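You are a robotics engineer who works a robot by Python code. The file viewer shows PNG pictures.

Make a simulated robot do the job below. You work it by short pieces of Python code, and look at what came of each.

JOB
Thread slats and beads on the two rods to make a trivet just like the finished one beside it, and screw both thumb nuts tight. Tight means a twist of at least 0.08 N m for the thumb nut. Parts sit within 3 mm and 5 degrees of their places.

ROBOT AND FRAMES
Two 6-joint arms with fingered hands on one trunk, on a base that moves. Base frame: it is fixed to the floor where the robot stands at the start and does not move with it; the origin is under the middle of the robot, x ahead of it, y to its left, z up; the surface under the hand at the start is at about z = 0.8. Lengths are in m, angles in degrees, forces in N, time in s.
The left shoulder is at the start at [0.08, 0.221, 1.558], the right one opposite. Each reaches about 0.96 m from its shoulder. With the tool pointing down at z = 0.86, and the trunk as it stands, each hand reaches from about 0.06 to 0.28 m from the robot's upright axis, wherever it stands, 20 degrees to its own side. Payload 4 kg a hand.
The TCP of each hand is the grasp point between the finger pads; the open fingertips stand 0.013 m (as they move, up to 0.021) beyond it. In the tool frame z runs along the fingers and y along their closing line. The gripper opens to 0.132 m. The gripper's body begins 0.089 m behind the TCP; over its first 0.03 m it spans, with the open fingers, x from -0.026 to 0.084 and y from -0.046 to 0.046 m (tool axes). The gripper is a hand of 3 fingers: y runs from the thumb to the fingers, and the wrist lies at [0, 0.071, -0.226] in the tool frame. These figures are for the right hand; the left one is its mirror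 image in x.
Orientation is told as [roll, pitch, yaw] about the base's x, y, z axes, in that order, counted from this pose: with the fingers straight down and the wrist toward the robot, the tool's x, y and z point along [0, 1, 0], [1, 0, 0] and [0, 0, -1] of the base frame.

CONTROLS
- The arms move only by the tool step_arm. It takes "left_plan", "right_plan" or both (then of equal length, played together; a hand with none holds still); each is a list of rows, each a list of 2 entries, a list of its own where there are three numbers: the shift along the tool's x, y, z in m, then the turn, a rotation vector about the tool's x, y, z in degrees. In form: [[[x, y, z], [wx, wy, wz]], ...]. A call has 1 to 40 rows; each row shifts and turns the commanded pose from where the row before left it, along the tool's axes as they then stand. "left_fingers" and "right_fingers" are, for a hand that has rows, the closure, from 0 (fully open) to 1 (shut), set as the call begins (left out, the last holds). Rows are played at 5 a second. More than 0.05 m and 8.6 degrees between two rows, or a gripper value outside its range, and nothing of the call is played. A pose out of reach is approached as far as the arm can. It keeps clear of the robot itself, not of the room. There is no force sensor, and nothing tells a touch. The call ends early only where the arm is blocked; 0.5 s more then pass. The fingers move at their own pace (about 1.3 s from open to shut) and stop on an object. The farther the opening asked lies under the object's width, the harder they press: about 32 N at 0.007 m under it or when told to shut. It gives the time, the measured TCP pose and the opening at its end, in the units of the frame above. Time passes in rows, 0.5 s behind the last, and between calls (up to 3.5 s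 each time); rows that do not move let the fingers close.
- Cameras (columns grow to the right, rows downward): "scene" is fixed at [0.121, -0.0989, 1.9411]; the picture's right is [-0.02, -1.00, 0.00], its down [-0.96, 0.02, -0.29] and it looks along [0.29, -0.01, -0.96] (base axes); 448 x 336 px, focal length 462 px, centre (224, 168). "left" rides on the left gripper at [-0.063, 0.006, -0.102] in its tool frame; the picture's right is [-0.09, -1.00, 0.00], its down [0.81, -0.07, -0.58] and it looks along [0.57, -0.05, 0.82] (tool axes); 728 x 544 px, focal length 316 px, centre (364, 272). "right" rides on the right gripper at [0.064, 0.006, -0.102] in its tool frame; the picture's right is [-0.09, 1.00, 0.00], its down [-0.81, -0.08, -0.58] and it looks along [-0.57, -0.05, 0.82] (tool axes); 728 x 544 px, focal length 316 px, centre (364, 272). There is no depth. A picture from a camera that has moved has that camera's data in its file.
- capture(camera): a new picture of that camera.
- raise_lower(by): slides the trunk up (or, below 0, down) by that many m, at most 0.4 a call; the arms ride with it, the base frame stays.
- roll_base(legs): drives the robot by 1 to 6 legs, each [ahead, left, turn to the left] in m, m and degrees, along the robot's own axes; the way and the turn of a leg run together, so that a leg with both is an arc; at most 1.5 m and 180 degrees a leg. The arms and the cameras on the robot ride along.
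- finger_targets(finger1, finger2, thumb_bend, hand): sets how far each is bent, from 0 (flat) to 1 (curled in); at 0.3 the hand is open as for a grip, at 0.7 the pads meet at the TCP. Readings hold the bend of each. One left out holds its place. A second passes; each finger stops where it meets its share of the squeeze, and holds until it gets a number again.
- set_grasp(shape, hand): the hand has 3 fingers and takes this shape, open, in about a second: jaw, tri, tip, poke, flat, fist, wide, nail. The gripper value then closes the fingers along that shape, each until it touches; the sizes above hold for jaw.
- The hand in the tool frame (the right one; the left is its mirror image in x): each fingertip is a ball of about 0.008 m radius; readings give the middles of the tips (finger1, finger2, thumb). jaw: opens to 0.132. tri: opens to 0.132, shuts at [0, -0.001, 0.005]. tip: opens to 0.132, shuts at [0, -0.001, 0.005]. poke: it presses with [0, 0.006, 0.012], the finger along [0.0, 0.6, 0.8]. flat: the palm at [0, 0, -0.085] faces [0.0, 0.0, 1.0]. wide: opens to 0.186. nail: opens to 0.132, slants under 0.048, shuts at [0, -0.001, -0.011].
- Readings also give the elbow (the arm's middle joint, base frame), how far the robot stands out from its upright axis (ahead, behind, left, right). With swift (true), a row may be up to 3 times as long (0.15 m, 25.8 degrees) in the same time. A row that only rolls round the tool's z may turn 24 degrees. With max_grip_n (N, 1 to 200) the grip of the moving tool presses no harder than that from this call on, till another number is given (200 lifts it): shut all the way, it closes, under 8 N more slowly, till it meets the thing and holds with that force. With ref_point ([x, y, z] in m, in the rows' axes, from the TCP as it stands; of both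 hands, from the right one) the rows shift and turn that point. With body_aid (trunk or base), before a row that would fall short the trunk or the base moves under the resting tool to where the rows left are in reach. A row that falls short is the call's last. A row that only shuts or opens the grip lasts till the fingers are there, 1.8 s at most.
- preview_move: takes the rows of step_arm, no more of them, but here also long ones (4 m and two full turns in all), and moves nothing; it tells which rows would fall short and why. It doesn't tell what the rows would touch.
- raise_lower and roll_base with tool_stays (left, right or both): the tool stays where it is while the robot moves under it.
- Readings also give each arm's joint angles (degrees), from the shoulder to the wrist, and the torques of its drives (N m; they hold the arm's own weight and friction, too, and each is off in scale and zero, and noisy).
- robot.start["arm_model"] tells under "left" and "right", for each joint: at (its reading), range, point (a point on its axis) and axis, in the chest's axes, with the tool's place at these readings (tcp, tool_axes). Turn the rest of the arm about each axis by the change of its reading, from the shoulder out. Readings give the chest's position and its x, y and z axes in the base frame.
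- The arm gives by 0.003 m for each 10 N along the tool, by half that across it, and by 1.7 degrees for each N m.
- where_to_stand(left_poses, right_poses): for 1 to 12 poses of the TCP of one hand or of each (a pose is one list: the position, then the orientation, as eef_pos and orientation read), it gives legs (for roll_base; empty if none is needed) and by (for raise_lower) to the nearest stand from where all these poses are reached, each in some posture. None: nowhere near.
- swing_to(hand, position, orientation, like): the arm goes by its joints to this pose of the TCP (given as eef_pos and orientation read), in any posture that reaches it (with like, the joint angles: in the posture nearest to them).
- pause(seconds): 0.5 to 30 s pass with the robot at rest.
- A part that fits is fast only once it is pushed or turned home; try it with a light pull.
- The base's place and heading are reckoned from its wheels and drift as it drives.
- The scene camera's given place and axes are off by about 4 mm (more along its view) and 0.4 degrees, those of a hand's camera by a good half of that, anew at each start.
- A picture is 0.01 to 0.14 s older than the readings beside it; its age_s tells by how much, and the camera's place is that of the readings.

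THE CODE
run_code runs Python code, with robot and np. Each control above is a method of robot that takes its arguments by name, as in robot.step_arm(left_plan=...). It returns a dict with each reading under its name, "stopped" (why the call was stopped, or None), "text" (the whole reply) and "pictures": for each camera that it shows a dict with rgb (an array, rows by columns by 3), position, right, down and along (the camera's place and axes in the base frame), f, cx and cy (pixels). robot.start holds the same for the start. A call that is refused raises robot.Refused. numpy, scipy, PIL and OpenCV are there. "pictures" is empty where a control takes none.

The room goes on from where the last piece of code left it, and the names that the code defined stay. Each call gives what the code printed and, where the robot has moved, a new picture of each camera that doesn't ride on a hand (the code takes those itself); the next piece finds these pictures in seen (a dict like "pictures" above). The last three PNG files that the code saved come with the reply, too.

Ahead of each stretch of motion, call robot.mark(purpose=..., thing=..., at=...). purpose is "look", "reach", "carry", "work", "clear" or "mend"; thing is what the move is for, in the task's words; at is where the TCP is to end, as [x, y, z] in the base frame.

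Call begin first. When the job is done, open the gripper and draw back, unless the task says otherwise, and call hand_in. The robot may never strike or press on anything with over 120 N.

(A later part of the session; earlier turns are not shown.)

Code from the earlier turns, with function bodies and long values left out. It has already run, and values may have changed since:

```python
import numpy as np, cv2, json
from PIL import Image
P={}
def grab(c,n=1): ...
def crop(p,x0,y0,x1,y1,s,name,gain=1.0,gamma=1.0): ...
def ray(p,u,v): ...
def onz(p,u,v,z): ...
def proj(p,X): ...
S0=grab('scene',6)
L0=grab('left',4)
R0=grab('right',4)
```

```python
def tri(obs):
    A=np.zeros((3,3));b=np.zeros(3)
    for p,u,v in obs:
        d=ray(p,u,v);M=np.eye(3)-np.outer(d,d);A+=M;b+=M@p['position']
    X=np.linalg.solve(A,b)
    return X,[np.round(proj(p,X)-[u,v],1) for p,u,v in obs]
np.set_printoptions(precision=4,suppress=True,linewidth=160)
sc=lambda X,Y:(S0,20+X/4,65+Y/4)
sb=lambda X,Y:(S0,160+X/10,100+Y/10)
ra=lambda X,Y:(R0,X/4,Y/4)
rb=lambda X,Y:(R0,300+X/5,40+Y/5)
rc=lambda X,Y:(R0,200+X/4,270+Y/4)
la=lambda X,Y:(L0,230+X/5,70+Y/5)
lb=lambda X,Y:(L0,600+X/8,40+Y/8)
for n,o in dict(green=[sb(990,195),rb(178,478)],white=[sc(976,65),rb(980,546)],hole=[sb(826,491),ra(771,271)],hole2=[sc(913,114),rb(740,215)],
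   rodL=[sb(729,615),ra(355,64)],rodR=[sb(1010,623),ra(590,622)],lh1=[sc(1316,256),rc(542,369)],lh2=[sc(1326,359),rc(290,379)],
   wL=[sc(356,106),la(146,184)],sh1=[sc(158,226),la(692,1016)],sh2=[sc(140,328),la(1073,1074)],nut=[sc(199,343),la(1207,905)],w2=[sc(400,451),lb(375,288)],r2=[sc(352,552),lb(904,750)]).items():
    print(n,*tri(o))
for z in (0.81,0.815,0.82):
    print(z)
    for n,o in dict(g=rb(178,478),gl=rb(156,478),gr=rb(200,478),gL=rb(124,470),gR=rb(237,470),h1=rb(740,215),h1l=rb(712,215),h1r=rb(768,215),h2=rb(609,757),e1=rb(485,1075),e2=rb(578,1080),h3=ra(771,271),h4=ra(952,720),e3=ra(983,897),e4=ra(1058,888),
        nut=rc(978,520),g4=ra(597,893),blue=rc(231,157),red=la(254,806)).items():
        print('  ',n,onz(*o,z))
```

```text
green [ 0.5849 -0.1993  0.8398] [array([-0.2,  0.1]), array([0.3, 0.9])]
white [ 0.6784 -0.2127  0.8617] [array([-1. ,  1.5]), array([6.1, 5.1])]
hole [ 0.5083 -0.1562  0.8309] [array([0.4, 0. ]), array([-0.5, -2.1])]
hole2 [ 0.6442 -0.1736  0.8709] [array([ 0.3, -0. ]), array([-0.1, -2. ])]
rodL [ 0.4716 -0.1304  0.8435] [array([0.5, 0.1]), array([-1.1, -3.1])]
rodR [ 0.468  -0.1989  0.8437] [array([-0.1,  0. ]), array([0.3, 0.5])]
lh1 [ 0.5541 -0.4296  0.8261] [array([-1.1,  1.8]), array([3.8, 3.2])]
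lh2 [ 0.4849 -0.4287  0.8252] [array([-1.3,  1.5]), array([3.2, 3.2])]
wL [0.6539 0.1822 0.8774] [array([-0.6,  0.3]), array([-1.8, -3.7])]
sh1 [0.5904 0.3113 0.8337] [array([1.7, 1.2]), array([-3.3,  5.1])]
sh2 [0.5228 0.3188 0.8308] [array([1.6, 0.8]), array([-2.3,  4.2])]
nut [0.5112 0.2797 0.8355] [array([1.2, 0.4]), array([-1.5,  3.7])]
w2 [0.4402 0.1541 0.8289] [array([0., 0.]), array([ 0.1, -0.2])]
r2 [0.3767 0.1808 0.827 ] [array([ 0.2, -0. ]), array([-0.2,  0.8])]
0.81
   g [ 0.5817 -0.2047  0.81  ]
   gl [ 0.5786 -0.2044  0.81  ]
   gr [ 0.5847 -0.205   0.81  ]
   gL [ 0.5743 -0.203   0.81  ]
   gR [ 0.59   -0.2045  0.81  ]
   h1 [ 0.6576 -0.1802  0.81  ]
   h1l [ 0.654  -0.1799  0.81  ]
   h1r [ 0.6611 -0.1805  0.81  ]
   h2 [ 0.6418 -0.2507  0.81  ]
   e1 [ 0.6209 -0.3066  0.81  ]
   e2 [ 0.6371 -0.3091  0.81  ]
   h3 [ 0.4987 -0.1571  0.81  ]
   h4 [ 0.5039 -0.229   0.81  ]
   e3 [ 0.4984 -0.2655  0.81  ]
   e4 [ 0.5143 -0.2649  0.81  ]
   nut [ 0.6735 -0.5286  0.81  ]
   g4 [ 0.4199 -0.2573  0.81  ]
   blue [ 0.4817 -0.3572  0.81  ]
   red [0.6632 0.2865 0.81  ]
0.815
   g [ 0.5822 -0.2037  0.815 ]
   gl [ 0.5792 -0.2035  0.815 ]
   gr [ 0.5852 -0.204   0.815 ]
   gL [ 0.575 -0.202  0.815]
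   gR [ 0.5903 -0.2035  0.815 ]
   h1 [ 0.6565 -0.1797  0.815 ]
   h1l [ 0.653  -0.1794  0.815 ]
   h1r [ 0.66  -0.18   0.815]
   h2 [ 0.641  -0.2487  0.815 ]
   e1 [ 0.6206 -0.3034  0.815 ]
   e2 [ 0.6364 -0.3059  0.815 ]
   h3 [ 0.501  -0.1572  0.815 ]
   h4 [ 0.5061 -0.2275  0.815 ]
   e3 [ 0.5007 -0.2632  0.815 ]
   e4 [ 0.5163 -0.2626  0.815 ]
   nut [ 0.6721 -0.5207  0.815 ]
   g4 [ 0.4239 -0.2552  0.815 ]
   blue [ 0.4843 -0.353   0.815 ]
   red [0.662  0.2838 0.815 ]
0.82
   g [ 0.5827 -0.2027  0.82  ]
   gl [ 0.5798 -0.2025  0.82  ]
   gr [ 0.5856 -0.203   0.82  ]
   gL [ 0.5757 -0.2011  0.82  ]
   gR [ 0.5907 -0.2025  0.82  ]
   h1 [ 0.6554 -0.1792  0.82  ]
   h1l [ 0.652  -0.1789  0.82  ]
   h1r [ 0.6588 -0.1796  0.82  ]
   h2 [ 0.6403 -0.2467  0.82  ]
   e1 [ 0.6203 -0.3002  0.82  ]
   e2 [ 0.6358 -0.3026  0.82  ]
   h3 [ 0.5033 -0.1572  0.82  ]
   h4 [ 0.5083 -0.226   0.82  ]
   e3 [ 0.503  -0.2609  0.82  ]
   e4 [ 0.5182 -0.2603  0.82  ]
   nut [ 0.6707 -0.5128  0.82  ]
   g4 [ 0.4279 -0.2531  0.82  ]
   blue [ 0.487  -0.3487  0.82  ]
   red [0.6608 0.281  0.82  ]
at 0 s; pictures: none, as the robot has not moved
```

```python
from scipy.spatial.transform import Rotation as Rot
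from scipy.optimize import least_squares
AM=robot.start['arm_model']
RB=np.array([[0,1,0],[1,0,0],[0,0,-1.]]).T
def R_of(o): return Rot.from_euler('xyz',o,degrees=True).as_matrix()@RB
def o_of(R): return Rot.from_matrix(R@RB.T).as_euler('xyz',degrees=True)
CH=np.array(robot.start['chest position']); CA=np.array(robot.start['chest axes']).T
def rv(a,t):
    a=a/np.linalg.norm(a);K=np.array([[0,-a[2],a[1]],[a[2],0,-a[0]],[-a[1],a[0],0]])
    return np.eye(3)+np.sin(t)*K+(1-np.cos(t))*K@K
JI=[0,1,3,4,5,6]
def fk(h,q,ch=None,full=False):
    ch=CH if ch is None else ch
    m=AM[h];R=np.eye(3);t=np.zeros(3);pts=[];axs=[]
    for j in JI:
        a=np.array(m['axis'][j]);p=np.array(m['point'][j])
        pts.append(R@p+t);axs.append(R@a)
        Rj=rv(a,np.radians(q[j]-m['at'][j]))
        t=t+R@(p-Rj@p);R=R@Rj
    P=ch+CA@(R@np.array(m['tcp'])+t);RR=CA@R@np.array(m['tool_axes']).T
    if full: return P,RR,np.array([ch+CA@p for p in pts]),np.array([CA@a for a in axs])
    return P,RR
def ik(h,P,R,q0,ch=None,it=40):
    q=np.array(q0,float)
    for i in range(it):
        p,r,pts,ax=fk(h,q,ch,True)
        e=np.r_[P-p,Rot.from_matrix(R@r.T).as_rotvec()*0.3]
        if np.linalg.norm(e)<1e-5: return q
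        J=np.r_[np.cross(ax,p-pts).T,ax.T*0.3]
        dq=np.linalg.solve(J.T@J+1e-5*np.eye(6),J.T@e)
        n=np.abs(dq).max()
        if n>0.4: dq*=0.4/n
        q[JI]+=np.degrees(dq)
    return None
def margin(h,q):
    rg=np.array(AM[h]['range'])[JI]
    return min((q[JI]-rg[:,0]).min(),(rg[:,1]-q[JI]).min())
for h in ('left','right'): print(fk(h,robot.start[h+'_joint angles']))
q0=np.array(AM['right']['at'])
for dz in (0,-0.1,-0.2,-0.3):
  for P_ in ([0.47,-0.13,1.0],[0.47,-0.13,0.9],[0.42,-0.25,0.825],[0.58,-0.2,0.825],[0.67,-0.2,0.825]):
    print(dz,P_,[ (yw,None if (q:=ik('right',np.array(P_),R_of([0,0,yw]),q0,CH+[0,0,dz])) is None else np.round(q[[4,5,6]]).tolist()) for yw in (0,45,90,135,-45,-90)])
```

```text
(array([0.598 , 0.2213, 0.944 ]), array([[-0.0001,  1.    ,  0.0052],
       [ 1.    ,  0.0001,  0.    ],
       [ 0.    ,  0.0052, -1.    ]]))
(array([ 0.5983, -0.2205,  0.9445]), array([[-0.    ,  1.    ,  0.0036],
       [ 1.    ,  0.    , -0.0001],
       [-0.0001,  0.0036, -1.    ]]))
0 [0.47, -0.13, 1.0] [(0, [11.0, -139.0, 17.0]), (45, [-24.0, -135.0, -39.0]), (90, [-40.0, -114.0, -81.0]), (135, [-37.0, -87.0, -116.0]), (-45, [37.0, -124.0, 65.0]), (-90, [40.0, -98.0, 101.0])]
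0 [0.47, -0.13, 0.9] [(0, [8.0, -122.0, 13.0]), (45, [-20.0, -119.0, -31.0]), (90, [-37.0, -101.0, -70.0]), (135, [-38.0, -73.0, -106.0]), (-45, [32.0, -110.0, 54.0]), (-90, [40.0, -85.0, 90.0])]
0 [0.42, -0.25, 0.825] [(0, [-3.0, -112.0, -4.0]), (45, [-26.0, -103.0, -41.0]), (90, [-40.0, -82.0, -74.0]), (135, [-38.0, -52.0, -113.0]), (-45, [22.0, -106.0, 33.0]), (-90, [38.0, -88.0, 67.0])]
0 [0.58, -0.2, 0.825] [(0, None), (45, None), (90, [-42.0, -72.0, -61.0]), (135, [-42.0, -51.0, -104.0]), (-45, None), (-90, [43.0, -71.0, 66.0])]
0 [0.67, -0.2, 0.825] [(0, None), (45, None), (90, None), (135, None), (-45, None), (-90, None)]
-0.1 [0.47, -0.13, 1.0] [(0, [17.0, -155.0, 24.0]), (45, [-34.0, -149.0, -52.0]), (90, [-47.0, -126.0, -94.0]), (135, [-37.0, -100.0, -126.0]), (-45, [45.0, -136.0, 79.0]), (-90, [43.0, -111.0, 112.0])]
-0.1 [0.47, -0.13, 0.9] [(0, [11.0, -139.0, 17.0]), (45, [-24.0, -135.0, -39.0]), (90, [-40.0, -114.0, -81.0]), (135, [-37.0, -87.0, -116.0]), (-45, [37.0, -124.0, 65.0]), (-90, [40.0, -98.0, 101.0])]
-0.1 [0.42, -0.25, 0.825] [(0, [-3.0, -130.0, -5.0]), (45, [-30.0, -119.0, -50.0]), (90, [-40.0, -95.0, -86.0]), (135, [-32.0, -66.0, -124.0]), (-45, [25.0, -123.0, 41.0]), (-90, [39.0, -101.0, 78.0])]
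-0.1 [0.58, -0.2, 0.825] [(0, [1.0, -115.0, 2.0]), (45, [-25.0, -110.0, -40.0]), (90, [-39.0, -92.0, -78.0]), (135, [-35.0, -66.0, -118.0]), (-45, [27.0, -109.0, 44.0]), (-90, [40.0, -90.0, 82.0])]
-0.1 [0.67, -0.2, 0.825] [(0, None), (45, None), (90, None), (135, [-37.0, -59.0, -114.0]), (-45, None), (-90, [44.0, -68.0, 64.0])]
-0.2 [0.47, -0.13, 1.0] [(0, [37.0, -168.0, 45.0]), (45, [-57.0, -159.0, -77.0]), (90, [-58.0, -135.0, -110.0]), (135, [-40.0, -114.0, -137.0]), (-45, [61.0, -145.0, 98.0]), (-90, [49.0, -122.0, 126.0])]
-0.2 [0.47, -0.13, 0.9] [(0, [17.0, -155.0, 24.0]), (45, [-34.0, -149.0, -52.0]), (90, [-47.0, -126.0, -94.0]), (135, [-37.0, -100.0, -126.0]), (-45, [45.0, -136.0, 79.0]), (-90, [43.0, -111.0, 112.0])]
-0.2 [0.42, -0.25, 0.825] [(0, [-5.0, -147.0, -7.0]), (45, [-36.0, -133.0, -61.0]), (90, [-42.0, -108.0, -97.0]), (135, [-30.0, -80.0, -133.0]), (-45, [32.0, -138.0, 51.0]), (-90, [43.0, -114.0, 89.0])]
-0.2 [0.58, -0.2, 0.825] [(0, [2.0, -135.0, 3.0]), (45, [-29.0, -127.0, -49.0]), (90, [-41.0, -106.0, -90.0]), (135, [-32.0, -80.0, -128.0]), (-45, [32.0, -125.0, 54.0]), (-90, [41.0, -103.0, 94.0])]
-0.2 [0.67, -0.2, 0.825] [(0, None), (45, [-26.0, -111.0, -41.0]), (90, [-40.0, -97.0, -84.0]), (135, [-32.0, -74.0, -125.0]), (-45, [28.0, -111.0, 45.0]), (-90, [40.0, -95.0, 88.0])]
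-0.3 [0.47, -0.13, 1.0] [(0, [121.0, -172.0, 130.0]), (45, [-98.0, -163.0, -120.0]), (90, [-74.0, -142.0, -131.0]), (135, [-47.0, -126.0, -151.0]), (-45, [83.0, -150.0, 125.0]), (-90, [60.0, -132.0, 142.0])]
-0.3 [0.47, -0.13, 0.9] [(0, [37.0, -168.0, 45.0]), (45, [-57.0, -159.0, -77.0]), (90, [-58.0, -135.0, -110.0]), (135, [-40.0, -114.0, -137.0]), (-45, [61.0, -145.0, 98.0]), (-90, [49.0, -122.0, 126.0])]
-0.3 [0.42, -0.25, 0.825] [(0, [-9.0, -163.0, -12.0]), (45, [-49.0, -146.0, -79.0]), (90, [-48.0, -120.0, -110.0]), (135, [-29.0, -96.0, -142.0]), (-45, [46.0, -151.0, 69.0]), (-90, [50.0, -126.0, 104.0])]
-0.3 [0.58, -0.2, 0.825] [(0, [3.0, -151.0, 4.0]), (45, [-38.0, -140.0, -61.0]), (90, [-45.0, -117.0, -101.0]), (135, [-31.0, -94.0, -136.0]), (-45, [40.0, -138.0, 66.0]), (-90, [45.0, -114.0, 104.0])]
-0.3 [0.67, -0.2, 0.825] [(0, [2.0, -136.0, 3.0]), (45, [-31.0, -129.0, -52.0]), (90, [-42.0, -109.0, -95.0]), (135, [-31.0, -87.0, -133.0]), (-45, [33.0, -127.0, 56.0]), (-90, [42.0, -107.0, 98.0])]
at 0 s; pictures: none, as the robot has not moved
```

```python
from scipy.ndimage import map_coordinates, gaussian_filter
def edge_pts(p,a,b,n=30,w=4,ch=None):
    g=p['f32'].mean(2) if ch is None else p['f32']@np.array(ch)
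    a=np.array(a,float);b=np.array(b,float);t=(b-a)/np.linalg.norm(b-a);nn=np.array([-t[1],t[0]])
    out=[]
    s=np.arange(-w,w+.01,0.1)
    for k in np.linspace(0,1,n):
        c=a+(b-a)*k
        pr=0
        for dt in (-1,0,1):
            pp=c+t*dt+s[:,None]*nn
            pr=pr+map_coordinates(g,[pp[:,1]-.5,pp[:,0]-.5],order=3,mode='nearest')
        d=np.abs(np.gradient(gaussian_filter(pr,4)))
        out.append((c+s[d.argmax()]*nn,s[d.argmax()]))
    return np.array([o[0] for o in out]),np.array([o[1] for o in out])
for nm,p,a,b in [('R rim',R0,(549,3),(461,400)),('L rim',L0,(158,3),(186,170)),('S front',S0,(40,209.7),(290,213.6)),('R front',R0,(1,147),(120,322))]:
    e,s=edge_pts(p,a,b,15,3); print(nm,np.round(s,1))
for z in (0.80,0.817,0.83):
    print(z,np.linalg.norm(onz(*sb(255,242),z)-onz(*sb(265,498),z)),np.linalg.norm(onz(*sb(323,874),z)-onz(*sb(599,822),z)),
      np.linalg.norm(onz(*la(692,1016),z)-onz(*la(1073,1074),z)),np.linalg.norm(onz(*rc(542,369),z)-onz(*rc(290,379),z)),np.linalg.norm(onz(*ra(771,271),z)-onz(*ra(952,720),z)))
def height(p,top,bot,zb):
    B=onz(p,*bot,zb); 
    f=lambda z: proj(p,[B[0],B[1],z[0]])-np.array(top)
    r=least_squares(f,[zb+0.01]); return B,r.x[0]-zb,r.fun
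print('stand',height(R0,ra(778,762)[1:],ra(831,715)[1:],0.803))
print('slat',height(R0,ra(1058,888)[1:],ra(1073,858)[1:],0.803))
print('slat L',height(L0,la(603,965)[1:],la(610,928)[1:],0.803))
print('slat L',height(L0,la(1177,1053)[1:],la(1160,1014)[1:],0.803))
print('D2 near edge',onz(*ra(603,0),0.817),onz(*ra(983,897),0.817),onz(*ra(1058,888),0.817))
print('stand',onz(*ra(562,768),0.825),onz(*ra(778,762),0.825),onz(*ra(500,0),0.825))
```

```text
R rim [-1.3 -1.3 -1.1 -1.  -1.2 -1.  -0.7 -0.7 -0.4 -0.5 -0.4  0.1  0.1  0.2  0.2]
L rim [ 0.  -0.1 -0.2 -0.4 -0.7 -0.9 -1.  -1.1 -1.2 -1.5 -1.8 -1.9 -2.  -2.1 -2.3]
S front [ 0.4  1.   0.8  0.6  1.2  1.   0.8 -0.6  1.2  0.9 -0.4  1.3  1.1  1.6  1.4]
R front [-0.4 -0.2 -0.2 -0.1 -0.1  1.3 -0.1  0.   0.2  0.1  0.2  0.2  0.3  0.3  0.4]
0.8 0.07221475115279333 0.07171285077202498 0.07577683774895286 0.07549683671052189 0.07511958915510313
0.817 0.07113890261226447 0.07064447949595416 0.07052528356333454 0.07024542008172129 0.06989441315004279
0.83 0.07031619490480123 0.06982748969660588 0.06650938918609689 0.06622963089499137 0.06589869032264371
stand (array([ 0.4779, -0.228 ,  0.803 ]), np.float64(0.023964749711881006), array([-0.4028, -0.4892]))
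slat (array([ 0.5165, -0.2617,  0.803 ]), np.float64(0.013447312467685824), array([-0.4632, -0.271 ]))
slat L (array([0.6023, 0.3094, 0.803 ]), np.float64(0.0122502617520176), array([0.9749, 0.0538]))
slat L (array([0.4982, 0.319 , 0.803 ]), np.float64(0.012258619887400068), array([ 0.0678, -0.03  ]))
D2 near edge [ 0.4915 -0.1248  0.817 ] [ 0.5017 -0.2623  0.817 ] [ 0.5171 -0.2617  0.817 ]
stand [ 0.4376 -0.2265  0.825 ] [ 0.4769 -0.229   0.825 ] [ 0.482  -0.1247  0.825 ]
at 0 s; pictures: none, as the robot has not moved
```

```python
s3=lambda X,Y:(S0,X/3,Y/3)
zt=0.816
ob=dict(W1=sc(356,106),G1=sc(500,97),W2=sc(400,451),R2=sc(352,552),W3=sc(514,533),G2=sc(530,366),R3=sc(583,393),R4=sc(777,234),G3=sc(956,218),W4=sc(976,65),
 D1a=sb(255,242),D1b=sb(265,498),LAa=sb(323,874),LAb=sb(599,822),SSa=sc(158,226),SSb=sc(140,328),N1=sc(199,343),LBa=sc(1316,256),LBb=sc(1326,359),D3a=sc(913,114),D2a=sb(826,491))
for k,o in ob.items(): print(k,onz(*o,zt))
print('hand cams')
for k,o in dict(W1=la(146,184),R1=la(254,806),W2=lb(375,288),R2=lb(904,750),SSa=la(692,1016),SSb=la(1073,1074),G3=rb(178,478),W4=rb(980,546),G4=ra(597,893),D3a=rb(740,215),D3b=rb(609,757),D2a=ra(771,271),D2b=ra(952,720),LBa=rc(542,369),LBb=rc(290,379),blue=rc(231,157)).items(): print(k,onz(*o,zt))
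print('N1',onz(*la(1207,905),0.824),'N2',onz(*rc(978,520),0.824),height(R0,rc(976,517)[1:],rc(967,478)[1:],0.804))
for z in (0.828,0.831):
  print('rods',onz(*ra(355,64),z),onz(*ra(590,622),z),onz(*sb(729,615),z),onz(*sb(1010,623),z))
print(height(S0,sb(740,389)[1:],sb(729,615)[1:],0.83),height(S0,sb(1064,394)[1:],sb(1010,623)[1:],0.83))
print('rim',onz(R0,549,3,0.814),onz(R0,461,400,0.814),onz(*rb(1127,0),0.804),onz(*rb(890,1190),0.804),onz(*rb(1165,0),0.814),onz(*rb(925,1190),0.814))
def yaws(h,P,dz,dy=0,dx=0,mg=3):
    res=[];sg=1 if h=='right' else -1
    for yw in range(-180,181,10):
        az=np.degrees(np.arctan2(P[1]-dy+sg*0.221,P[0]-dx-0.08))
        rel=(yw-az+180)%360-180
        q0=np.array([-sg*az,38,0,45,-35*np.sin(np.radians(rel))*sg,-85,-rel*sg*0.95])
        q=ik(h,np.array(P),R_of([0,0,yw]),q0,CH+[dx,dy,dz])
        if q is not None and margin(h,q)>mg: res.append(yw)
    out=[];
    for y in res:
        if out and y-out[-1][1]==10: out[-1][1]=y
        else: out.append([y,y])
    return out
for dz in (0,-0.1,-0.17):
    print('dz',dz)
    for h,pts in dict(right=[(0.465,-0.13,1.03),(0.465,-0.2,1.03),(0.465,-0.165,0.9),(0.425,-0.255,.82),(0.685,-0.22,.82),(0.57,-0.085,.82),(0.41,-0.06,.82),(0.52,-0.43,.82),(0.668,-0.505,.83)],
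        left=[(0.465,-0.13,1.03),(0.465,-0.2,1.03),(0.465,-0.165,0.9),(0.66,0.28,.82),(0.67,0.09,.82),(0.55,0.32,.82),(0.377,0.18,.82),(0.53,-0.01,.82),(0.41,-0.06,.82)]).items():
        for P_ in pts: print(h,P_,yaws(h,P_,dz))
```

```text
W1 [0.6853 0.1968 0.816 ]
G1 [0.6898 0.1004 0.816 ]
W2 [0.444 0.157 0.816]
R2 [0.3792 0.1841 0.816 ]
W3 [0.3891 0.0836 0.816 ]
G2 [0.4988 0.076  0.816 ]
R3 [0.4798 0.0418 0.816 ]
R4 [ 0.5864 -0.084   0.816 ]
G3 [ 0.595  -0.2019  0.816 ]
W4 [ 0.7063 -0.2205  0.816 ]
D1a [ 0.5861 -0.0085  0.816 ]
D1b [ 0.515  -0.0112  0.816 ]
LAa [ 0.4145 -0.0259  0.816 ]
LAb [ 0.4265 -0.0956  0.816 ]
SSa [0.6014 0.3226 0.816 ]
SSb [0.5304 0.3285 0.816 ]
N1 [0.5193 0.2896 0.816 ]
LBa [ 0.5628 -0.436   0.816 ]
LBb [ 0.4918 -0.4352  0.816 ]
D3a [ 0.6709 -0.1765  0.816 ]
D2a [ 0.5136 -0.1559  0.816 ]
hand cams
W1 [0.6704 0.1934 0.816 ]
R1 [0.6617 0.2832 0.816 ]
W2 [0.4303 0.154  0.816 ]
R2 [0.3653 0.1815 0.816 ]
SSa [0.5867 0.3183 0.816 ]
SSb [0.5162 0.3249 0.816 ]
G3 [ 0.5823 -0.2035  0.816 ]
W4 [ 0.6917 -0.2226  0.816 ]
G4 [ 0.4247 -0.2548  0.816 ]
D3a [ 0.6563 -0.1796  0.816 ]
D3b [ 0.6409 -0.2483  0.816 ]
D2a [ 0.5014 -0.1572  0.816 ]
D2b [ 0.5066 -0.2272  0.816 ]
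LBa [ 0.5482 -0.4364  0.816 ]
LBb [ 0.4777 -0.4343  0.816 ]
blue [ 0.4849 -0.3521  0.816 ]
N1 [0.5058 0.2829 0.824 ] N2 [ 0.6695 -0.5065  0.824 ] (array([ 0.6706, -0.515 ,  0.804 ]), np.float64(0.013607786938666933), array([-0.0283,  0.0064]))
rods [ 0.461  -0.1296  0.828 ] [ 0.4571 -0.2018  0.828 ] [ 0.4768 -0.1296  0.828 ] [ 0.473  -0.2006  0.828 ]
rods [ 0.463 -0.13   0.831] [ 0.4592 -0.2012  0.831 ] [ 0.4758 -0.1295  0.831 ] [ 0.4721 -0.2004  0.831 ]
(array([ 0.4761, -0.1296,  0.83  ]), np.float64(0.16236809711174327), array([0.279 , 0.0169])) (array([ 0.4724, -0.2005,  0.83  ]), np.float64(0.1644324451021837), array([0.3782, 0.0956]))
rim [ 0.7104 -0.1463  0.814 ] [ 0.6928 -0.5241  0.814 ] [ 0.7047 -0.1623  0.804 ] [ 0.6963 -0.3429  0.804 ] [ 0.7051 -0.1625  0.814 ] [ 0.6988 -0.3358  0.814 ]
dz 0
right (0.465, -0.13, 1.03) [[-180, -180], [-150, -80], [110, 180]]
right (0.465, -0.2, 1.03) [[-160, -90], [100, 170]]
right (0.465, -0.165, 0.9) [[-180, -180], [-160, -50], [70, 180]]
right (0.425, -0.255, 0.82) [[-180, 160], [180, 180]]
right (0.685, -0.22, 0.82) []
right (0.57, -0.085, 0.82) [[-180, -170], [-150, -80], [110, 180]]
right (0.41, -0.06, 0.82) [[-180, -160], [-140, 180]]
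right (0.52, -0.43, 0.82) [[-180, -110], [60, 140], [160, 180]]
right (0.668, -0.505, 0.83) []
left (0.465, -0.13, 1.03) [[-180, -120], [40, 120], [150, 180]]
left (0.465, -0.2, 1.03) [[-180, -110], [20, 120], [150, 180]]
left (0.465, -0.165, 0.9) [[-180, -120], [30, 120], [150, 180]]
left (0.66, 0.28, 0.82) []
left (0.67, 0.09, 0.82) []
left (0.55, 0.32, 0.82) [[-180, -180], [-160, -60], [90, 180]]
left (0.377, 0.18, 0.82) [[-180, -20], [10, 160], [180, 180]]
left (0.53, -0.01, 0.82) [[-180, -120], [70, 140], [160, 180]]
left (0.41, -0.06, 0.82) [[-180, 130], [150, 180]]
dz -0.1
right (0.465, -0.13, 1.03) [[-180, -180], [-150, -100], [130, 180]]
right (0.465, -0.2, 1.03) [[-160, -110], [120, 170]]
right (0.465, -0.165, 0.9) [[-160, -80], [90, 170]]
right (0.425, -0.255, 0.82) [[-170, -70], [60, 160]]
right (0.685, -0.22, 0.82) [[-170, -110], [110, 170]]
right (0.57, -0.085, 0.82) [[-180, -180], [-150, 180]]
right (0.41, -0.06, 0.82) [[-180, -170], [-140, -40], [90, 180]]
right (0.52, -0.43, 0.82) [[-180, -70], [20, 140], [170, 180]]
right (0.668, -0.505, 0.83) [[-180, -170], [120, 140], [160, 180]]
left (0.465, -0.13, 1.03) [[-180, -140], [60, 120], [150, 180]]
left (0.465, -0.2, 1.03) [[-180, -140], [40, 120], [150, 180]]
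left (0.465, -0.165, 0.9) [[-180, -110], [20, 120], [150, 180]]
left (0.66, 0.28, 0.82) [[-160, -80], [100, 170]]
left (0.67, 0.09, 0.82) [[-180, -120], [100, 160], [180, 180]]
left (0.55, 0.32, 0.82) [[-180, -180], [-160, -40], [60, 180]]
left (0.377, 0.18, 0.82) [[-180, -80], [60, 160], [180, 180]]
left (0.53, -0.01, 0.82) [[-180, -40], [-20, 140], [160, 180]]
left (0.41, -0.06, 0.82) [[-180, -100], [20, 130], [150, 180]]
dz -0.17
right (0.465, -0.13, 1.03) [[-150, -120], [150, 170]]
right (0.465, -0.2, 1.03) [[-160, -130], [140, 160]]
right (0.465, -0.165, 0.9) [[-160, -90], [110, 170]]
right (0.425, -0.255, 0.82) [[-170, -90], [80, 160]]
right (0.685, -0.22, 0.82) [[-170, -70], [70, 170]]
right (0.57, -0.085, 0.82) [[-180, -180], [-150, -50], [90, 180]]
right (0.41, -0.06, 0.82) [[-180, -170], [-140, -60], [110, 180]]
right (0.52, -0.43, 0.82) [[-180, -100], [50, 140], [170, 180]]
right (0.668, -0.505, 0.83) [[-180, -130], [80, 140], [170, 180]]
left (0.465, -0.13, 1.03) [[-180, -160], [70, 120], [160, 180]]
left (0.465, -0.2, 1.03) [[-180, -150], [60, 120], [150, 180]]
left (0.465, -0.165, 0.9) [[-180, -130], [40, 120], [150, 180]]
left (0.66, 0.28, 0.82) [[-160, -40], [60, 170]]
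left (0.67, 0.09, 0.82) [[-180, -80], [60, 150], [180, 180]]
left (0.55, 0.32, 0.82) [[-180, -180], [-150, -60], [90, 180]]
left (0.377, 0.18, 0.82) [[-180, -100], [80, 160], [180, 180]]
left (0.53, -0.01, 0.82) [[-180, -100], [40, 140], [170, 180]]
left (0.41, -0.06, 0.82) [[-180, -120], [40, 130], [150, 180]]
at 0 s; pictures: none, as the robot has not moved
```

```python
from scipy.spatial.transform import Slerp
ST=dict(robot.start)
CMD={'left':(np.array([0.6,0.2212,0.943]),R_of([0,0,0])),'right':(np.array([0.6,-0.2206,0.943]),R_of([0,0,0]))}
PICS={}
def pose(x,y,z,yaw,roll=0,pitch=0): return np.array([x,y,z,roll,pitch,yaw],float)
CV={'left':pose(0.6,0.2212,0.943,0),'right':pose(0.6,-0.2206,0.943,0)}   # commanded, yaw unwrapped
def dense(wps,blend):
    # polyline with quadratic corner blends; wps 6-vectors; blend = fraction-limited radius (m)
    W=[np.array(w,float) for w in wps]; out=[W[0]]
    ln=lambda a,b:max(np.linalg.norm(b[:3]-a[:3]),np.linalg.norm(b[3:]-a[3:])*0.001,1e-9)
    cur=W[0]
    for i in range(1,len(W)):
        if i<len(W)-1:
            r=blend[i-1] if np.ndim(blend) else blend
            fa=min(r/ln(W[i-1],W[i]),0.5 if i>1 else 0.8);fb=min(r/ln(W[i],W[i+1]),0.5 if i<len(W)-2 else 0.8)
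            A=W[i]+(W[i-1]-W[i])*fa;B=W[i]+(W[i+1]-W[i])*fb
            out+=[cur+(A-cur)*t for t in np.linspace(0,1,60)[1:]]
            out+=[(1-t)**2*A+2*t*(1-t)*W[i]+t*t*B for t in np.linspace(0,1,60)[1:]]
            cur=B
        else: out+=[cur+(W[i]-cur)*t for t in np.linspace(0,1,100)[1:]]
    return np.array(out)
def timed(h,wps,v=0.04,w=8.0,blend=0.04,n=None,ramp=3,start=None):
    D=dense([CV[h] if start is None else start]+list(wps),blend)
    ds=np.maximum(np.linalg.norm(np.diff(D[:,:3],axis=0),axis=1)/v,np.linalg.norm(np.diff(D[:,3:],axis=0),axis=1)/w)+1e-9
    s=np.r_[0,np.cumsum(ds)]
    def prof(N): k=np.arange(N); return np.minimum(1,np.minimum(k+1,N-k)/(ramp+0.5))
    N=1
    while prof(N).sum()<s[-1]: N+=1
    if n: N=max(N,n)
    u=np.cumsum(prof(N));u=u/u[-1]*s[-1]
    return np.array([np.interp(u,s,D[:,j]) for j in range(6)]).T
def rows_of(h,T):
    c=CV[h];P0,R0_=c[:3],R_of(c[3:]);rows=[]
    for t in T:
        R1=R_of(t[3:])
        rows.append([(R0_.T@(t[:3]-P0)).round(6).tolist(),Rot.from_matrix(R0_.T@R1).as_rotvec(degrees=True).round(4).tolist()])
        P0,R0_=t[:3],R1
    return rows
def check(h,T,q=None,ch=None,verbose=True):
    q=np.array(ST[h+'_joint angles']) if q is None else q;ch=np.array(ST['chest position']) if ch is None else ch;Q=[]
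    for i,t in enumerate(T):
        q2=ik(h,t[:3],R_of(t[3:]),q,ch)
        if q2 is None: print(h,'no ik at row',i,t);return None
        q=q2;Q.append(q)
    Q=np.array(Q);m=[margin(h,q) for q in Q]
    if verbose: print(h,len(T),'rows; min margin %.1f at %d'%(min(m),np.argmin(m)),Q[np.argmin(m)].round(0),'end',Q[-1].round(0))
    return Q
def mk(TL,TR):
    n=max(len(T) for T in (TL,TR) if T is not None);kw={}
    for h,T in (('left',TL),('right',TR)):
        if T is not None:
            T=np.r_[T,np.repeat(T[-1:],n-len(T),0)];kw[h+'_plan']=rows_of(h,T)
    return kw
def prev(TL=None,TR=None):
    for h,T in (('left',TL),('right',TR)):
        if T is not None: check(h,T)
    r=robot.preview_move(**mk(TL,TR));print(r['text'])
def show(hs=('left','right')):
    for h in hs:
        e=np.array(ST[h+'_eef_pos'])-CV[h][:3]
        ea=Rot.from_matrix(R_of(ST[h+'_orientation'])@R_of(CV[h][3:]).T).as_rotvec(degrees=True)
        print(h,'cmd',CV[h].round(4),'err mm',(e*1000).round(1),'deg',ea.round(1),'w',ST[h+'_gripper_width'],'q',ST[h+'_joint angles'])
    print('t',ST['time'],'chest',ST['chest position'],'stopped',ST['stopped'])
def go(TL=None,TR=None,fl=None,fr=None,**kw):
    global ST,LAST
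    k=mk(TL,TR)
    if fl is not None:k['left_fingers']=fl
    if fr is not None:k['right_fingers']=fr
    r=robot.step_arm(**k,**kw);LAST=r;ST={**ST,**r}
    for h,T in (('left',TL),('right',TR)):
        if T is not None: CV[h]=T[-1].copy()
    show([h for h,T in (('left',TL),('right',TR)) if T is not None])
    if r['stopped']: print(r['text']); raise RuntimeError('stopped')
    return r
def snap(h,name,n=3):
    p=grab(h,n)
    if h!='scene':
        p.update(hand=h,cmd=CV[h].copy(),eef=np.array(ST[h+'_eef_pos']),ori=np.array(ST[h+'_orientation']),q=np.array(ST[h+'_joint angles']),tips=np.array(ST[h+'_fingertips']),chest=np.array(ST['chest position']))
    PICS[name]=p;return p
for h,p,nm in (('left',L0,'L0'),('right',R0,'R0')):
    p.update(hand=h,cmd=CV[h].copy(),eef=np.array(ST[h+'_eef_pos']),ori=np.array(ST[h+'_orientation']),q=np.array(ST[h+'_joint angles']),tips=np.array(ST[h+'_fingertips']),chest=np.array(ST['chest position']));PICS[nm]=p
    R=R_of(p['ori']);print(p['position'],P[h]['position'],R.T@(p['position']-p['eef']),R.T@p['right'],R.T@p['down'],R.T@p['along'])
TR=timed('right',[pose(0.595,-0.21,0.92,70),pose(0.582,-0.2035,0.875,125)])
TL=timed('left',[pose(0.57,0.17,0.915,-70),pose(0.485,0.074,0.875,-130)])
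prev(TL,TR)
check('right',[pose(0.582,-0.2035,0.817,125)],q=check('right',TR)[-1])
check('left',[pose(0.485,0.074,0.817,-130)],q=check('left',TL)[-1])
for dz in (0,0.029):
  for z in (0.817,0.84,0.86,0.9):
    print(dz,z,ik('right',np.array([0.507,-0.238,z]),R_of([0,0,4]),q0,CH+[0,0,dz]))
```

```text
[0.606  0.1571 1.0453] [0.606  0.1571 1.0453] [-0.0651  0.0059 -0.1028] [-0.0942 -0.9956 -0.0034] [ 0.8149 -0.0751 -0.5748] [ 0.5719 -0.0569  0.8183]
[ 0.6064 -0.1578  1.0444] [ 0.6064 -0.1578  1.0444] [ 0.0629  0.0064 -0.1015] [-0.0914  0.9959  0.0023] [-0.8144 -0.0735 -0.5756] [-0.573  -0.0544  0.8178]
left 19 rows; min margin 0.1 at 0 [  -0.   40.    0.   35.   -1. -115.   -2.] end [-29.   6.   0.  75. -40. -77. -93.]
right 19 rows; min margin 0.3 at 0 [  -0.   40.    0.   35.   -1. -115.   -2.] end [  -9.   16.    0.   62.  -40.  -65. -102.]
every row is in reach
left fingertips at the last pose, as now bent (base frame): [[0.427, 0.025, 0.87], [0.445, 0.009, 0.87], [0.532, 0.131, 0.871]]
right fingertips at the last pose, as now bent (base frame): [[0.528, -0.15, 0.871], [0.548, -0.136, 0.871], [0.623, -0.265, 0.872]]
right 19 rows; min margin 0.3 at 0 [  -0.   40.    0.   35.   -1. -115.   -2.] end [  -9.   16.    0.   62.  -40.  -65. -102.]
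right 1 rows; min margin 40.9 at 0 [ -9.  22.   0.  43. -45. -55. -92.] end [ -9.  22.   0.  43. -45. -55. -92.]
left 19 rows; min margin 0.1 at 0 [  -0.   40.    0.   35.   -1. -115.   -2.] end [-29.   6.   0.  75. -40. -77. -93.]
left 1 rows; min margin 47.0 at 0 [-29.  10.   0.  60. -43. -68. -85.] end [-29.  10.   0.  60. -43. -68. -85.]
0 0.817 [  1.4527  31.5862   0.      25.9314  -3.5274 -97.3831  -4.6373]
0 0.84 [   1.4528   26.074     0.       40.2497   -3.6421 -106.1723   -5.2003]
0 0.86 [   1.4528   23.4542    0.       48.2615   -3.7609 -111.5531   -5.5687]
0 0.9 [   1.4529   20.3233    0.       60.1974   -4.0532 -120.3375   -6.2364]
0.029 0.817 None
0.029 0.84 [  1.4527  35.1263   0.      17.8149  -3.5027 -92.8155  -4.3551]
0.029 0.86 [   1.4527   27.7084    0.       35.7252   -3.5942 -103.2879   -5.0114]
0.029 0.9 [   1.4528   22.3802    0.       51.9457   -3.8338 -114.1574   -5.7567]
at 0 s; pictures: scene
```

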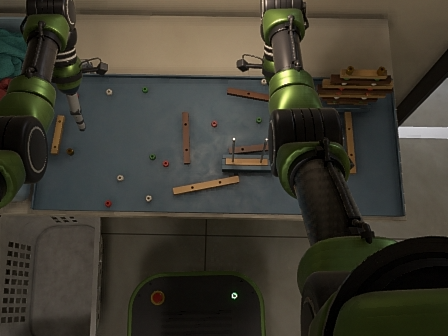

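```python
robot.mark(purpose='reach',thing='green beads',at=[0.582,-0.2035,0.875])
go(TL,TR,fl=0.72,fr=0.72)
print(LAST['text'])
for h,nm in (('left','L1'),('right','R1')):
    p=snap(h,nm);R=R_of(p['ori']);print(R.T@(p['position']-p['eef']),R.T@p['right'],R.T@p['down'],R.T@p['along'])
    crop(p,0,0,728,544,2,nm+'.png',1.4,0.85)
```

```text
left cmd [   0.485    0.074    0.875    0.       0.    -130.   ] err mm [-1.2  0.   0.6] deg [ 0.1 -0.1 -0.3] w 0.0355 q [-29.5, 5.7, 0.0, 76.0, -40.6, -76.7, -92.6]
right cmd [  0.582   -0.2035   0.875    0.       0.     125.    ] err mm [-2.   0.2  1.4] deg [-0.1  0.2 -0.3] w 0.0367 q [-9.4, 15.4, 0.0, 63.4, -39.8, -65.3, -102.6]
t 5.3 chest [0.0036, -0.0002, 1.5572] stopped None
time: 5.3
left_eef_pos: [0.4838, 0.074, 0.8756]
left_orientation: [0.0, 0.1, -130.3]
left_gripper_width: 0.0355
left_shape: jaw
left_bend: [0.59, 0.59, 0.59]
left_fingertips: [[-0.0124, 0.0254, 0.0054], [0.0124, 0.0261, 0.0061], [-0.0002, -0.0271, 0.0041]]
left_joint angles: [-29.5, 5.7, 0.0, 76.0, -40.6, -76.7, -92.6]
left_joint torques: [0.46, 10.94, 1.57, 5.04, -0.74, 0.2, 0.18]
left_elbow: [0.1469, 0.1796, 1.1882]
right_eef_pos: [0.58, -0.2033, 0.8764]
right_orientation: [0.2, 0.0, 124.7]
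right_gripper_width: 0.0367
right_shape: jaw
right_bend: [0.59, 0.59, 0.59]
right_fingertips: [[0.0119, 0.0265, 0.0054], [-0.0126, 0.0268, 0.0055], [-0.0009, -0.0274, 0.0041]]
right_joint angles: [-9.4, 15.4, 0.0, 63.4, -39.8, -65.3, -102.6]
right_joint torques: [0.81, 13.69, -1.89, 5.97, -0.94, -0.1, 0.45]
right_elbow: [0.2153, -0.199, 1.2057]
left joints allow a turn about the tool's z of: [60.0, -280.0]
right joints allow a turn about the tool's z of: [80.0, -50.0]
trunk travel left (down, up): [-0.811, 0.029]
robot x, y, heading: [-0.0001, -0.0013, 0.4]
stands out: [0.628, 0.29, 0.318, 0.304]
chest position: [0.0036, -0.0002, 1.5572]
chest axes: [[1.0, 0.0, -0.0022], [0.0, 1.0, 0.0002], [0.0022, -0.0002, 1.0]]
[-0.0644  0.0072 -0.1015] [-0.0952 -0.9955 -0.0003] [ 0.8126 -0.0775 -0.5777] [ 0.5751 -0.0552  0.8162]
[ 0.0634  0.0052 -0.1018] [-0.0926  0.9957 -0.0014] [-0.8143 -0.0765 -0.5754] [-0.5731 -0.0522  0.8179]
at 5 s; pictures: scene, L1.png, R1.png
```

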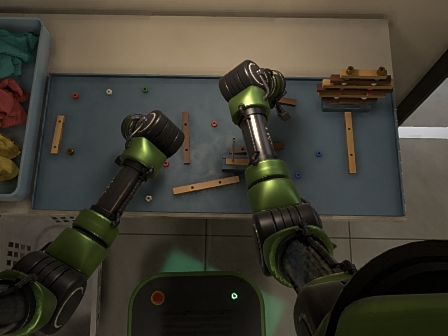

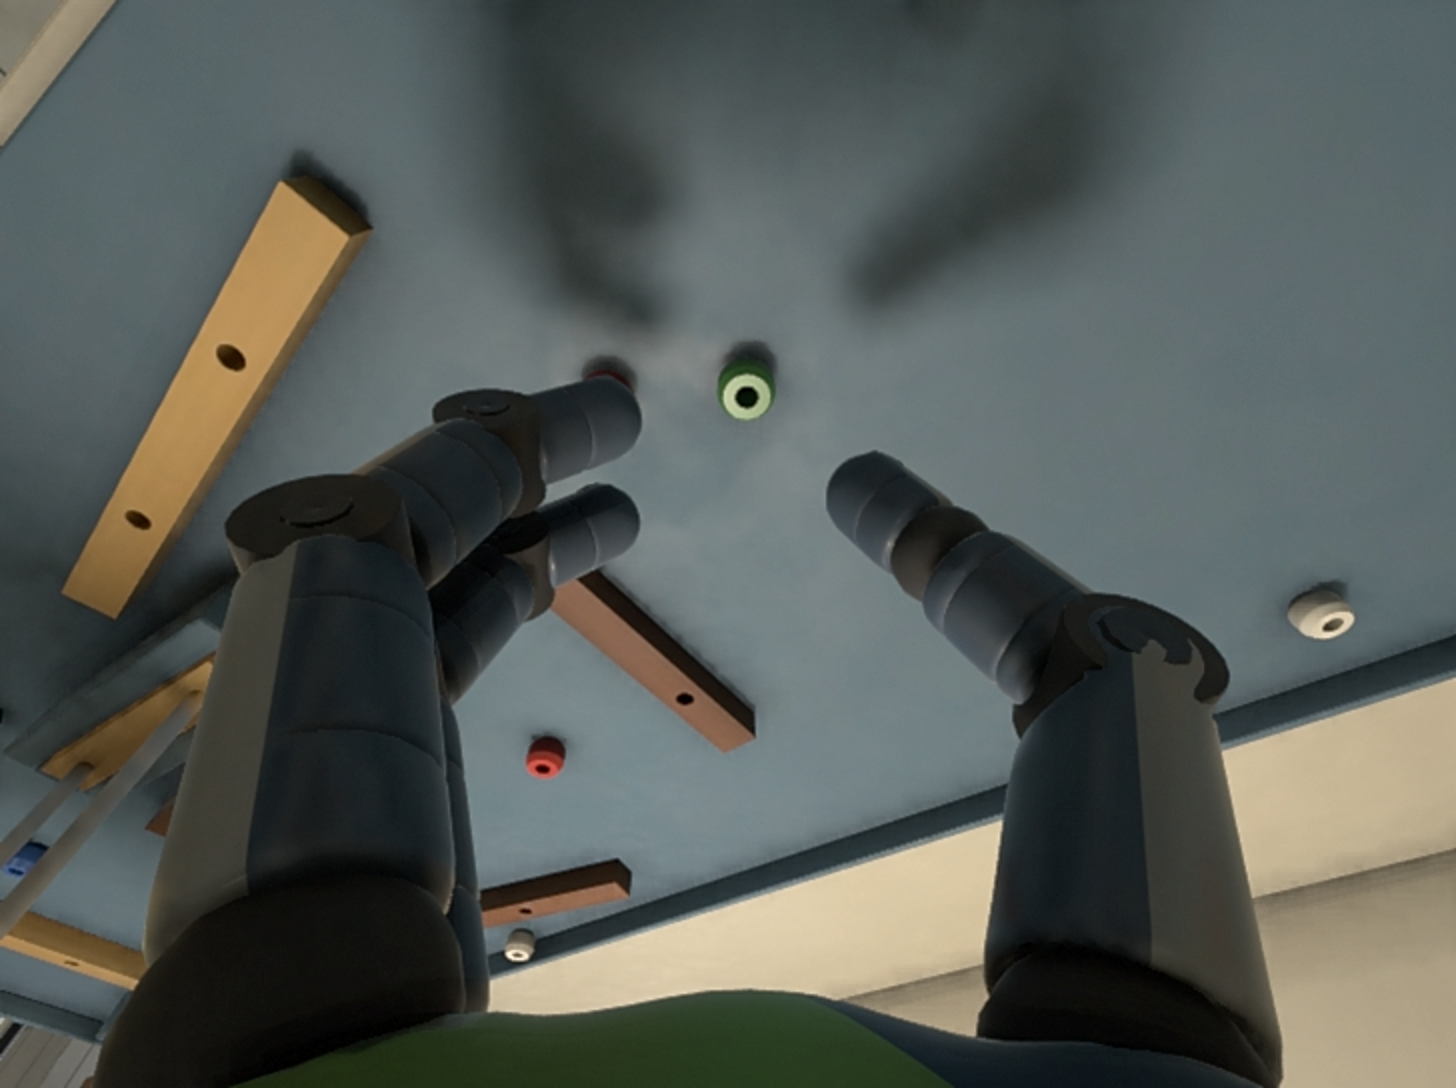

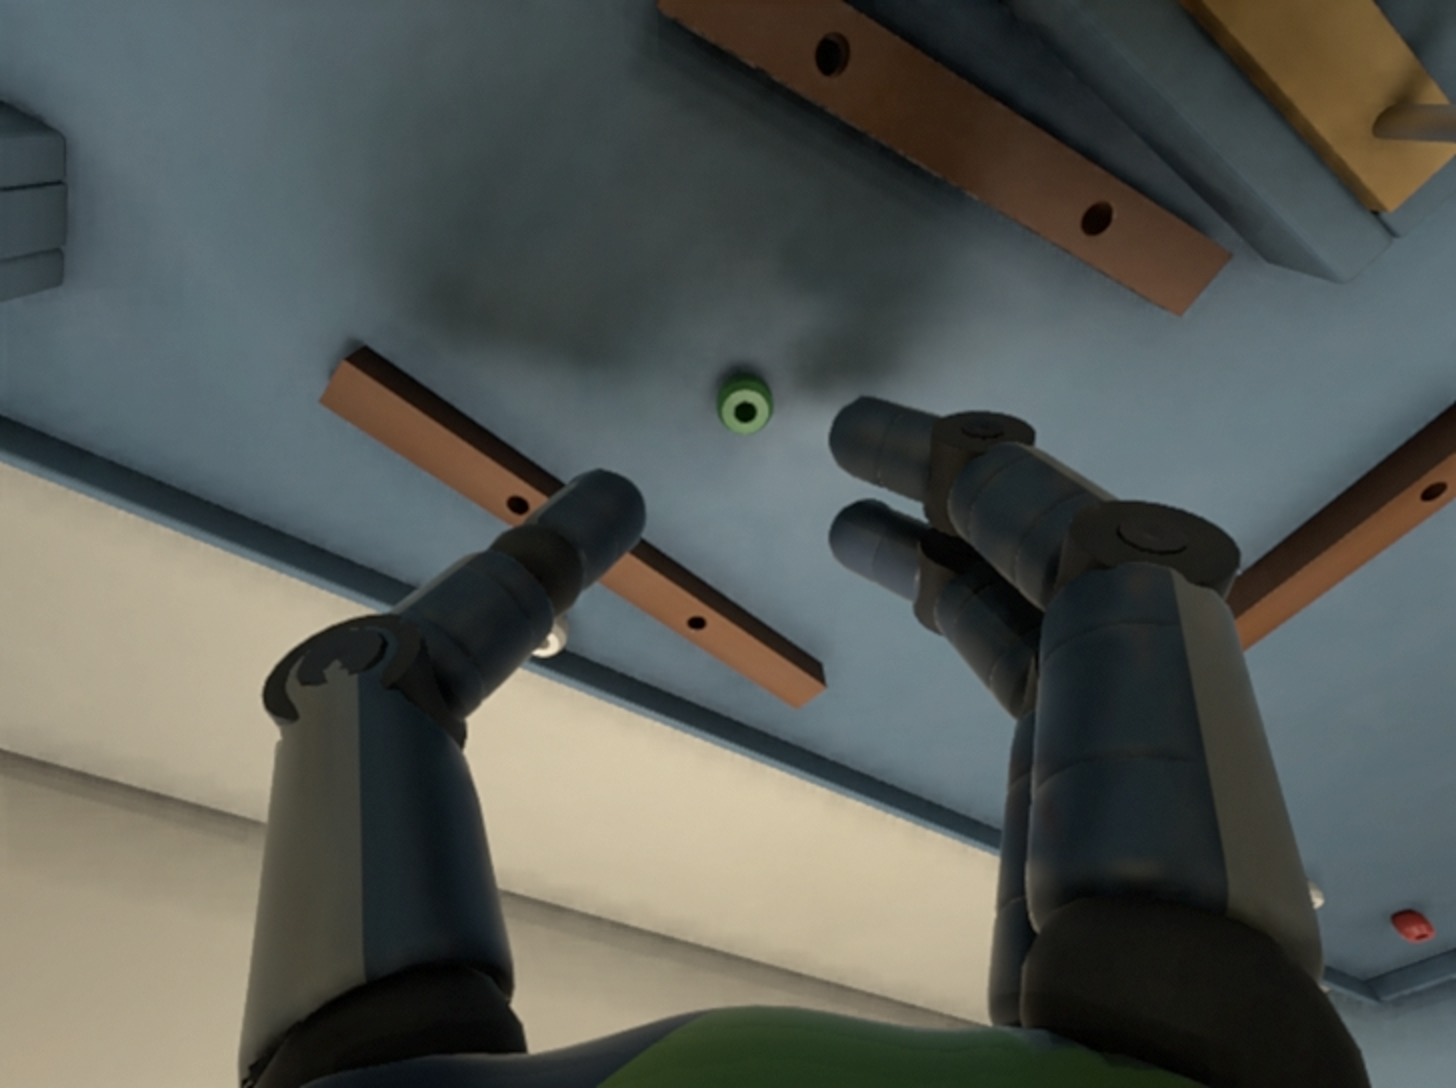

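```python
def samp(p,uv):
    uv=np.asarray(uv);sh=uv.shape[:-1];u=uv.reshape(-1,2)
    return np.stack([map_coordinates(p['f32'][:,:,c],[u[:,1]-.5,u[:,0]-.5],order=1,mode='nearest') for c in range(3)],-1).reshape(*sh,3)
def prj(p,X):
    d=np.asarray(X)-p['position']; z=d@p['along']
    return np.stack([p['cx']+p['f']*(d@p['right'])/z,p['cy']+p['f']*(d@p['down'])/z],-1)
def circ(p,uv,z,r,span=0.45,it=3,ret=False,angs=None):
    # horizontal circle near pixel uv on plane z; returns centre pixel, radius, rms
    C=onz(p,*uv,z);th=np.linspace(0,2*np.pi,48,endpoint=False) if angs is None else np.radians(angs)
    D=np.c_[np.cos(th),np.sin(th),0*th]
    for k in range(it):
        rr=np.linspace(r*(1-span),r*(1+span),61)
        pr=samp(p,prj(p,C+D[:,None,:]*rr[None,:,None]))
        pr=gaussian_filter(pr,(0.5,2.5,0),mode=('wrap' if angs is None else 'nearest','nearest','nearest'))
        g=np.linalg.norm(np.gradient(pr,axis=1),axis=2);g[:,:3]=0;g[:,-3:]=0
        w=g**4;i0=g.argmax(1);msk=np.abs(np.arange(61)[None]-i0[:,None])<=10
        re=(w*msk*rr).sum(1)/(w*msk).sum(1);E=C+D*re[:,None]
        s=least_squares(lambda x:(np.hypot(E[:,0]-x[0],E[:,1]-x[1])-x[2])*1000,[C[0],C[1],r],loss='cauchy',f_scale=0.15,x_scale=1e-3)
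        C=np.array([s.x[0],s.x[1],z]);r=s.x[2];span=max(span*0.7,0.25)
    out=(prj(p,C),r,float(np.median(np.abs(s.fun))))
    return out+(prj(p,E),) if ret else out
OBS={}  # (pic,landmark)->(u,v,sigma)
def tiles(items,name,s=8,half=22):
    ims=[]
    for p,uv,pts,lab in items:
        M=np.array([[s,0,s*(half-uv[0]+.5)-.5],[0,s,s*(half-uv[1]+.5)-.5]])
        a=cv2.warpAffine((255*(p['f32']*1.4/255).clip(0,1)**0.8).astype(np.uint8),M,(2*half*s,2*half*s),flags=cv2.INTER_CUBIC)
        for q in ([] if pts is None else list(pts))+[uv]: cv2.circle(a,(int((q[0]-uv[0]+half)*s),int((q[1]-uv[1]+half)*s)),1,(255,0,255),-1)
        cv2.putText(a,lab,(3,14),0,0.5,(255,255,0),1);ims.append(a)
    nc=max(1,min(len(ims),1500//ims[0].shape[1]))
    while len(ims)%nc: ims.append(ims[0]*0)
    Image.fromarray(np.vstack([np.hstack(ims[i:i+nc]) for i in range(0,len(ims),nc)])).save(name)
def addobs(lst,name='t.png',s=6,half=15):
    it=[]
    for pic,lm,uv in lst:
        p=PICS[pic];r0=0.0035 if lm[:2] in('D1','D2','D3','LA','LB','SS') else 0.0025 if lm[0]=='N' else 0.003
        c,r,e,E=circ(p,uv,0.817,r0,ret=True)
        OBS[pic,lm]=(c[0],c[1],0.25);it.append((p,c,E,pic+' '+lm));print(pic,lm,c.round(2),'d %.2f e %.2f'%(2000*r,e))
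    tiles(it,name,s,half)
h2=lambda X,Y:(X/2,Y/2)
addobs([('R0','G3',rb(178,478)[1:]),('R0','W4',rb(980,546)[1:]),('R0','G4',ra(597,893)[1:]),('R0','D3a',rb(740,215)[1:]),('R0','D3b',rb(609,757)[1:]),('R0','D2a',ra(771,271)[1:]),('R0','D2b',ra(952,720)[1:]),('R0','LBa',rc(542,369)[1:]),('R0','LBb',rc(290,379)[1:]),
('L0','W1',la(146,184)[1:]),('L0','R1',la(254,806)[1:]),('L0','W2',lb(375,288)[1:]),('L0','R2',lb(904,750)[1:]),('L0','SSa',la(692,1016)[1:]),('L0','SSb',la(1073,1074)[1:]),
('R1','G3',h2(745,411)),('R1','D2b',h2(832,54)),('R1','D2a',h2(1096,218)),('R1','D3b',h2(518,504)),('R1','D3a',h2(697,623)),('R1','D1b',h2(1434,492)),
('L1','G2',h2(747,397)),('L1','LAa',h2(231,357)),('L1','LAb',h2(138,519)),('L1','D1a',h2(685,699)),('L1','R4',h2(543,769)),('L1','G1',h2(1332,624)),('L1','D3a',h2(526,911)),('L1','W4',h2(518,955))])
```

```text
R0 G3 [335.59 135.79] d 6.34 e 0.05
R0 W4 [496.07 149.43] d 6.14 e 0.05
R0 G4 [149.56 223.86] d 6.10 e 0.10
R0 D3a [447.96  83.27] d 7.07 e 0.07
R0 D3b [421.75 191.44] d 6.65 e 0.08
R0 D2a [192.64  68.08] d 6.86 e 0.13
R0 D2b [237.57 180.32] d 6.02 e 0.14
R0 LBa [335.46 362.5 ] d 5.24 e 0.14
R0 LBb [272.35 365.03] d 5.71 e 0.18
L0 W1 [259.14 107.18] d 6.44 e 0.05
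L0 R1 [280.86 231.32] d 6.44 e 0.04
L0 W2 [646.91  76.22] d 6.42 e 0.06
L0 R2 [712.96 133.94] d 6.26 e 0.09
L0 SSa [368.49 273.29] d 6.72 e 0.08
L0 SSb [444.65 284.96] d 6.61 e 0.09
R1 G3 [372.66 206.15] d 6.05 e 0.06
R1 D2b [416.43  27.4 ] d 7.12 e 0.04
R1 D2a [548.54 109.63] d 6.93 e 0.04
R1 D3b [258.92 252.6 ] d 6.42 e 0.09
R1 D3a [348.47 311.49] d 6.20 e 0.06
R1 D1b [716.85 245.88] d 6.59 e 0.10
L1 G2 [373.46 198.69] d 6.21 e 0.04
L1 LAa [115.52 178.89] d 6.94 e 0.05
L1 LAb [ 69.2  260.14] d 6.67 e 0.12
L1 D1a [342.52 349.62] d 6.57 e 0.05
L1 R4 [271.47 384.53] d 5.95 e 0.15
L1 G1 [666.58 312.62] d 6.27 e 0.09
L1 D3a [262.94 455.82] d 6.32 e 0.20
L1 W4 [258.64 477.61] d 5.42 e 0.16
at 5 s; pictures: t.png
```

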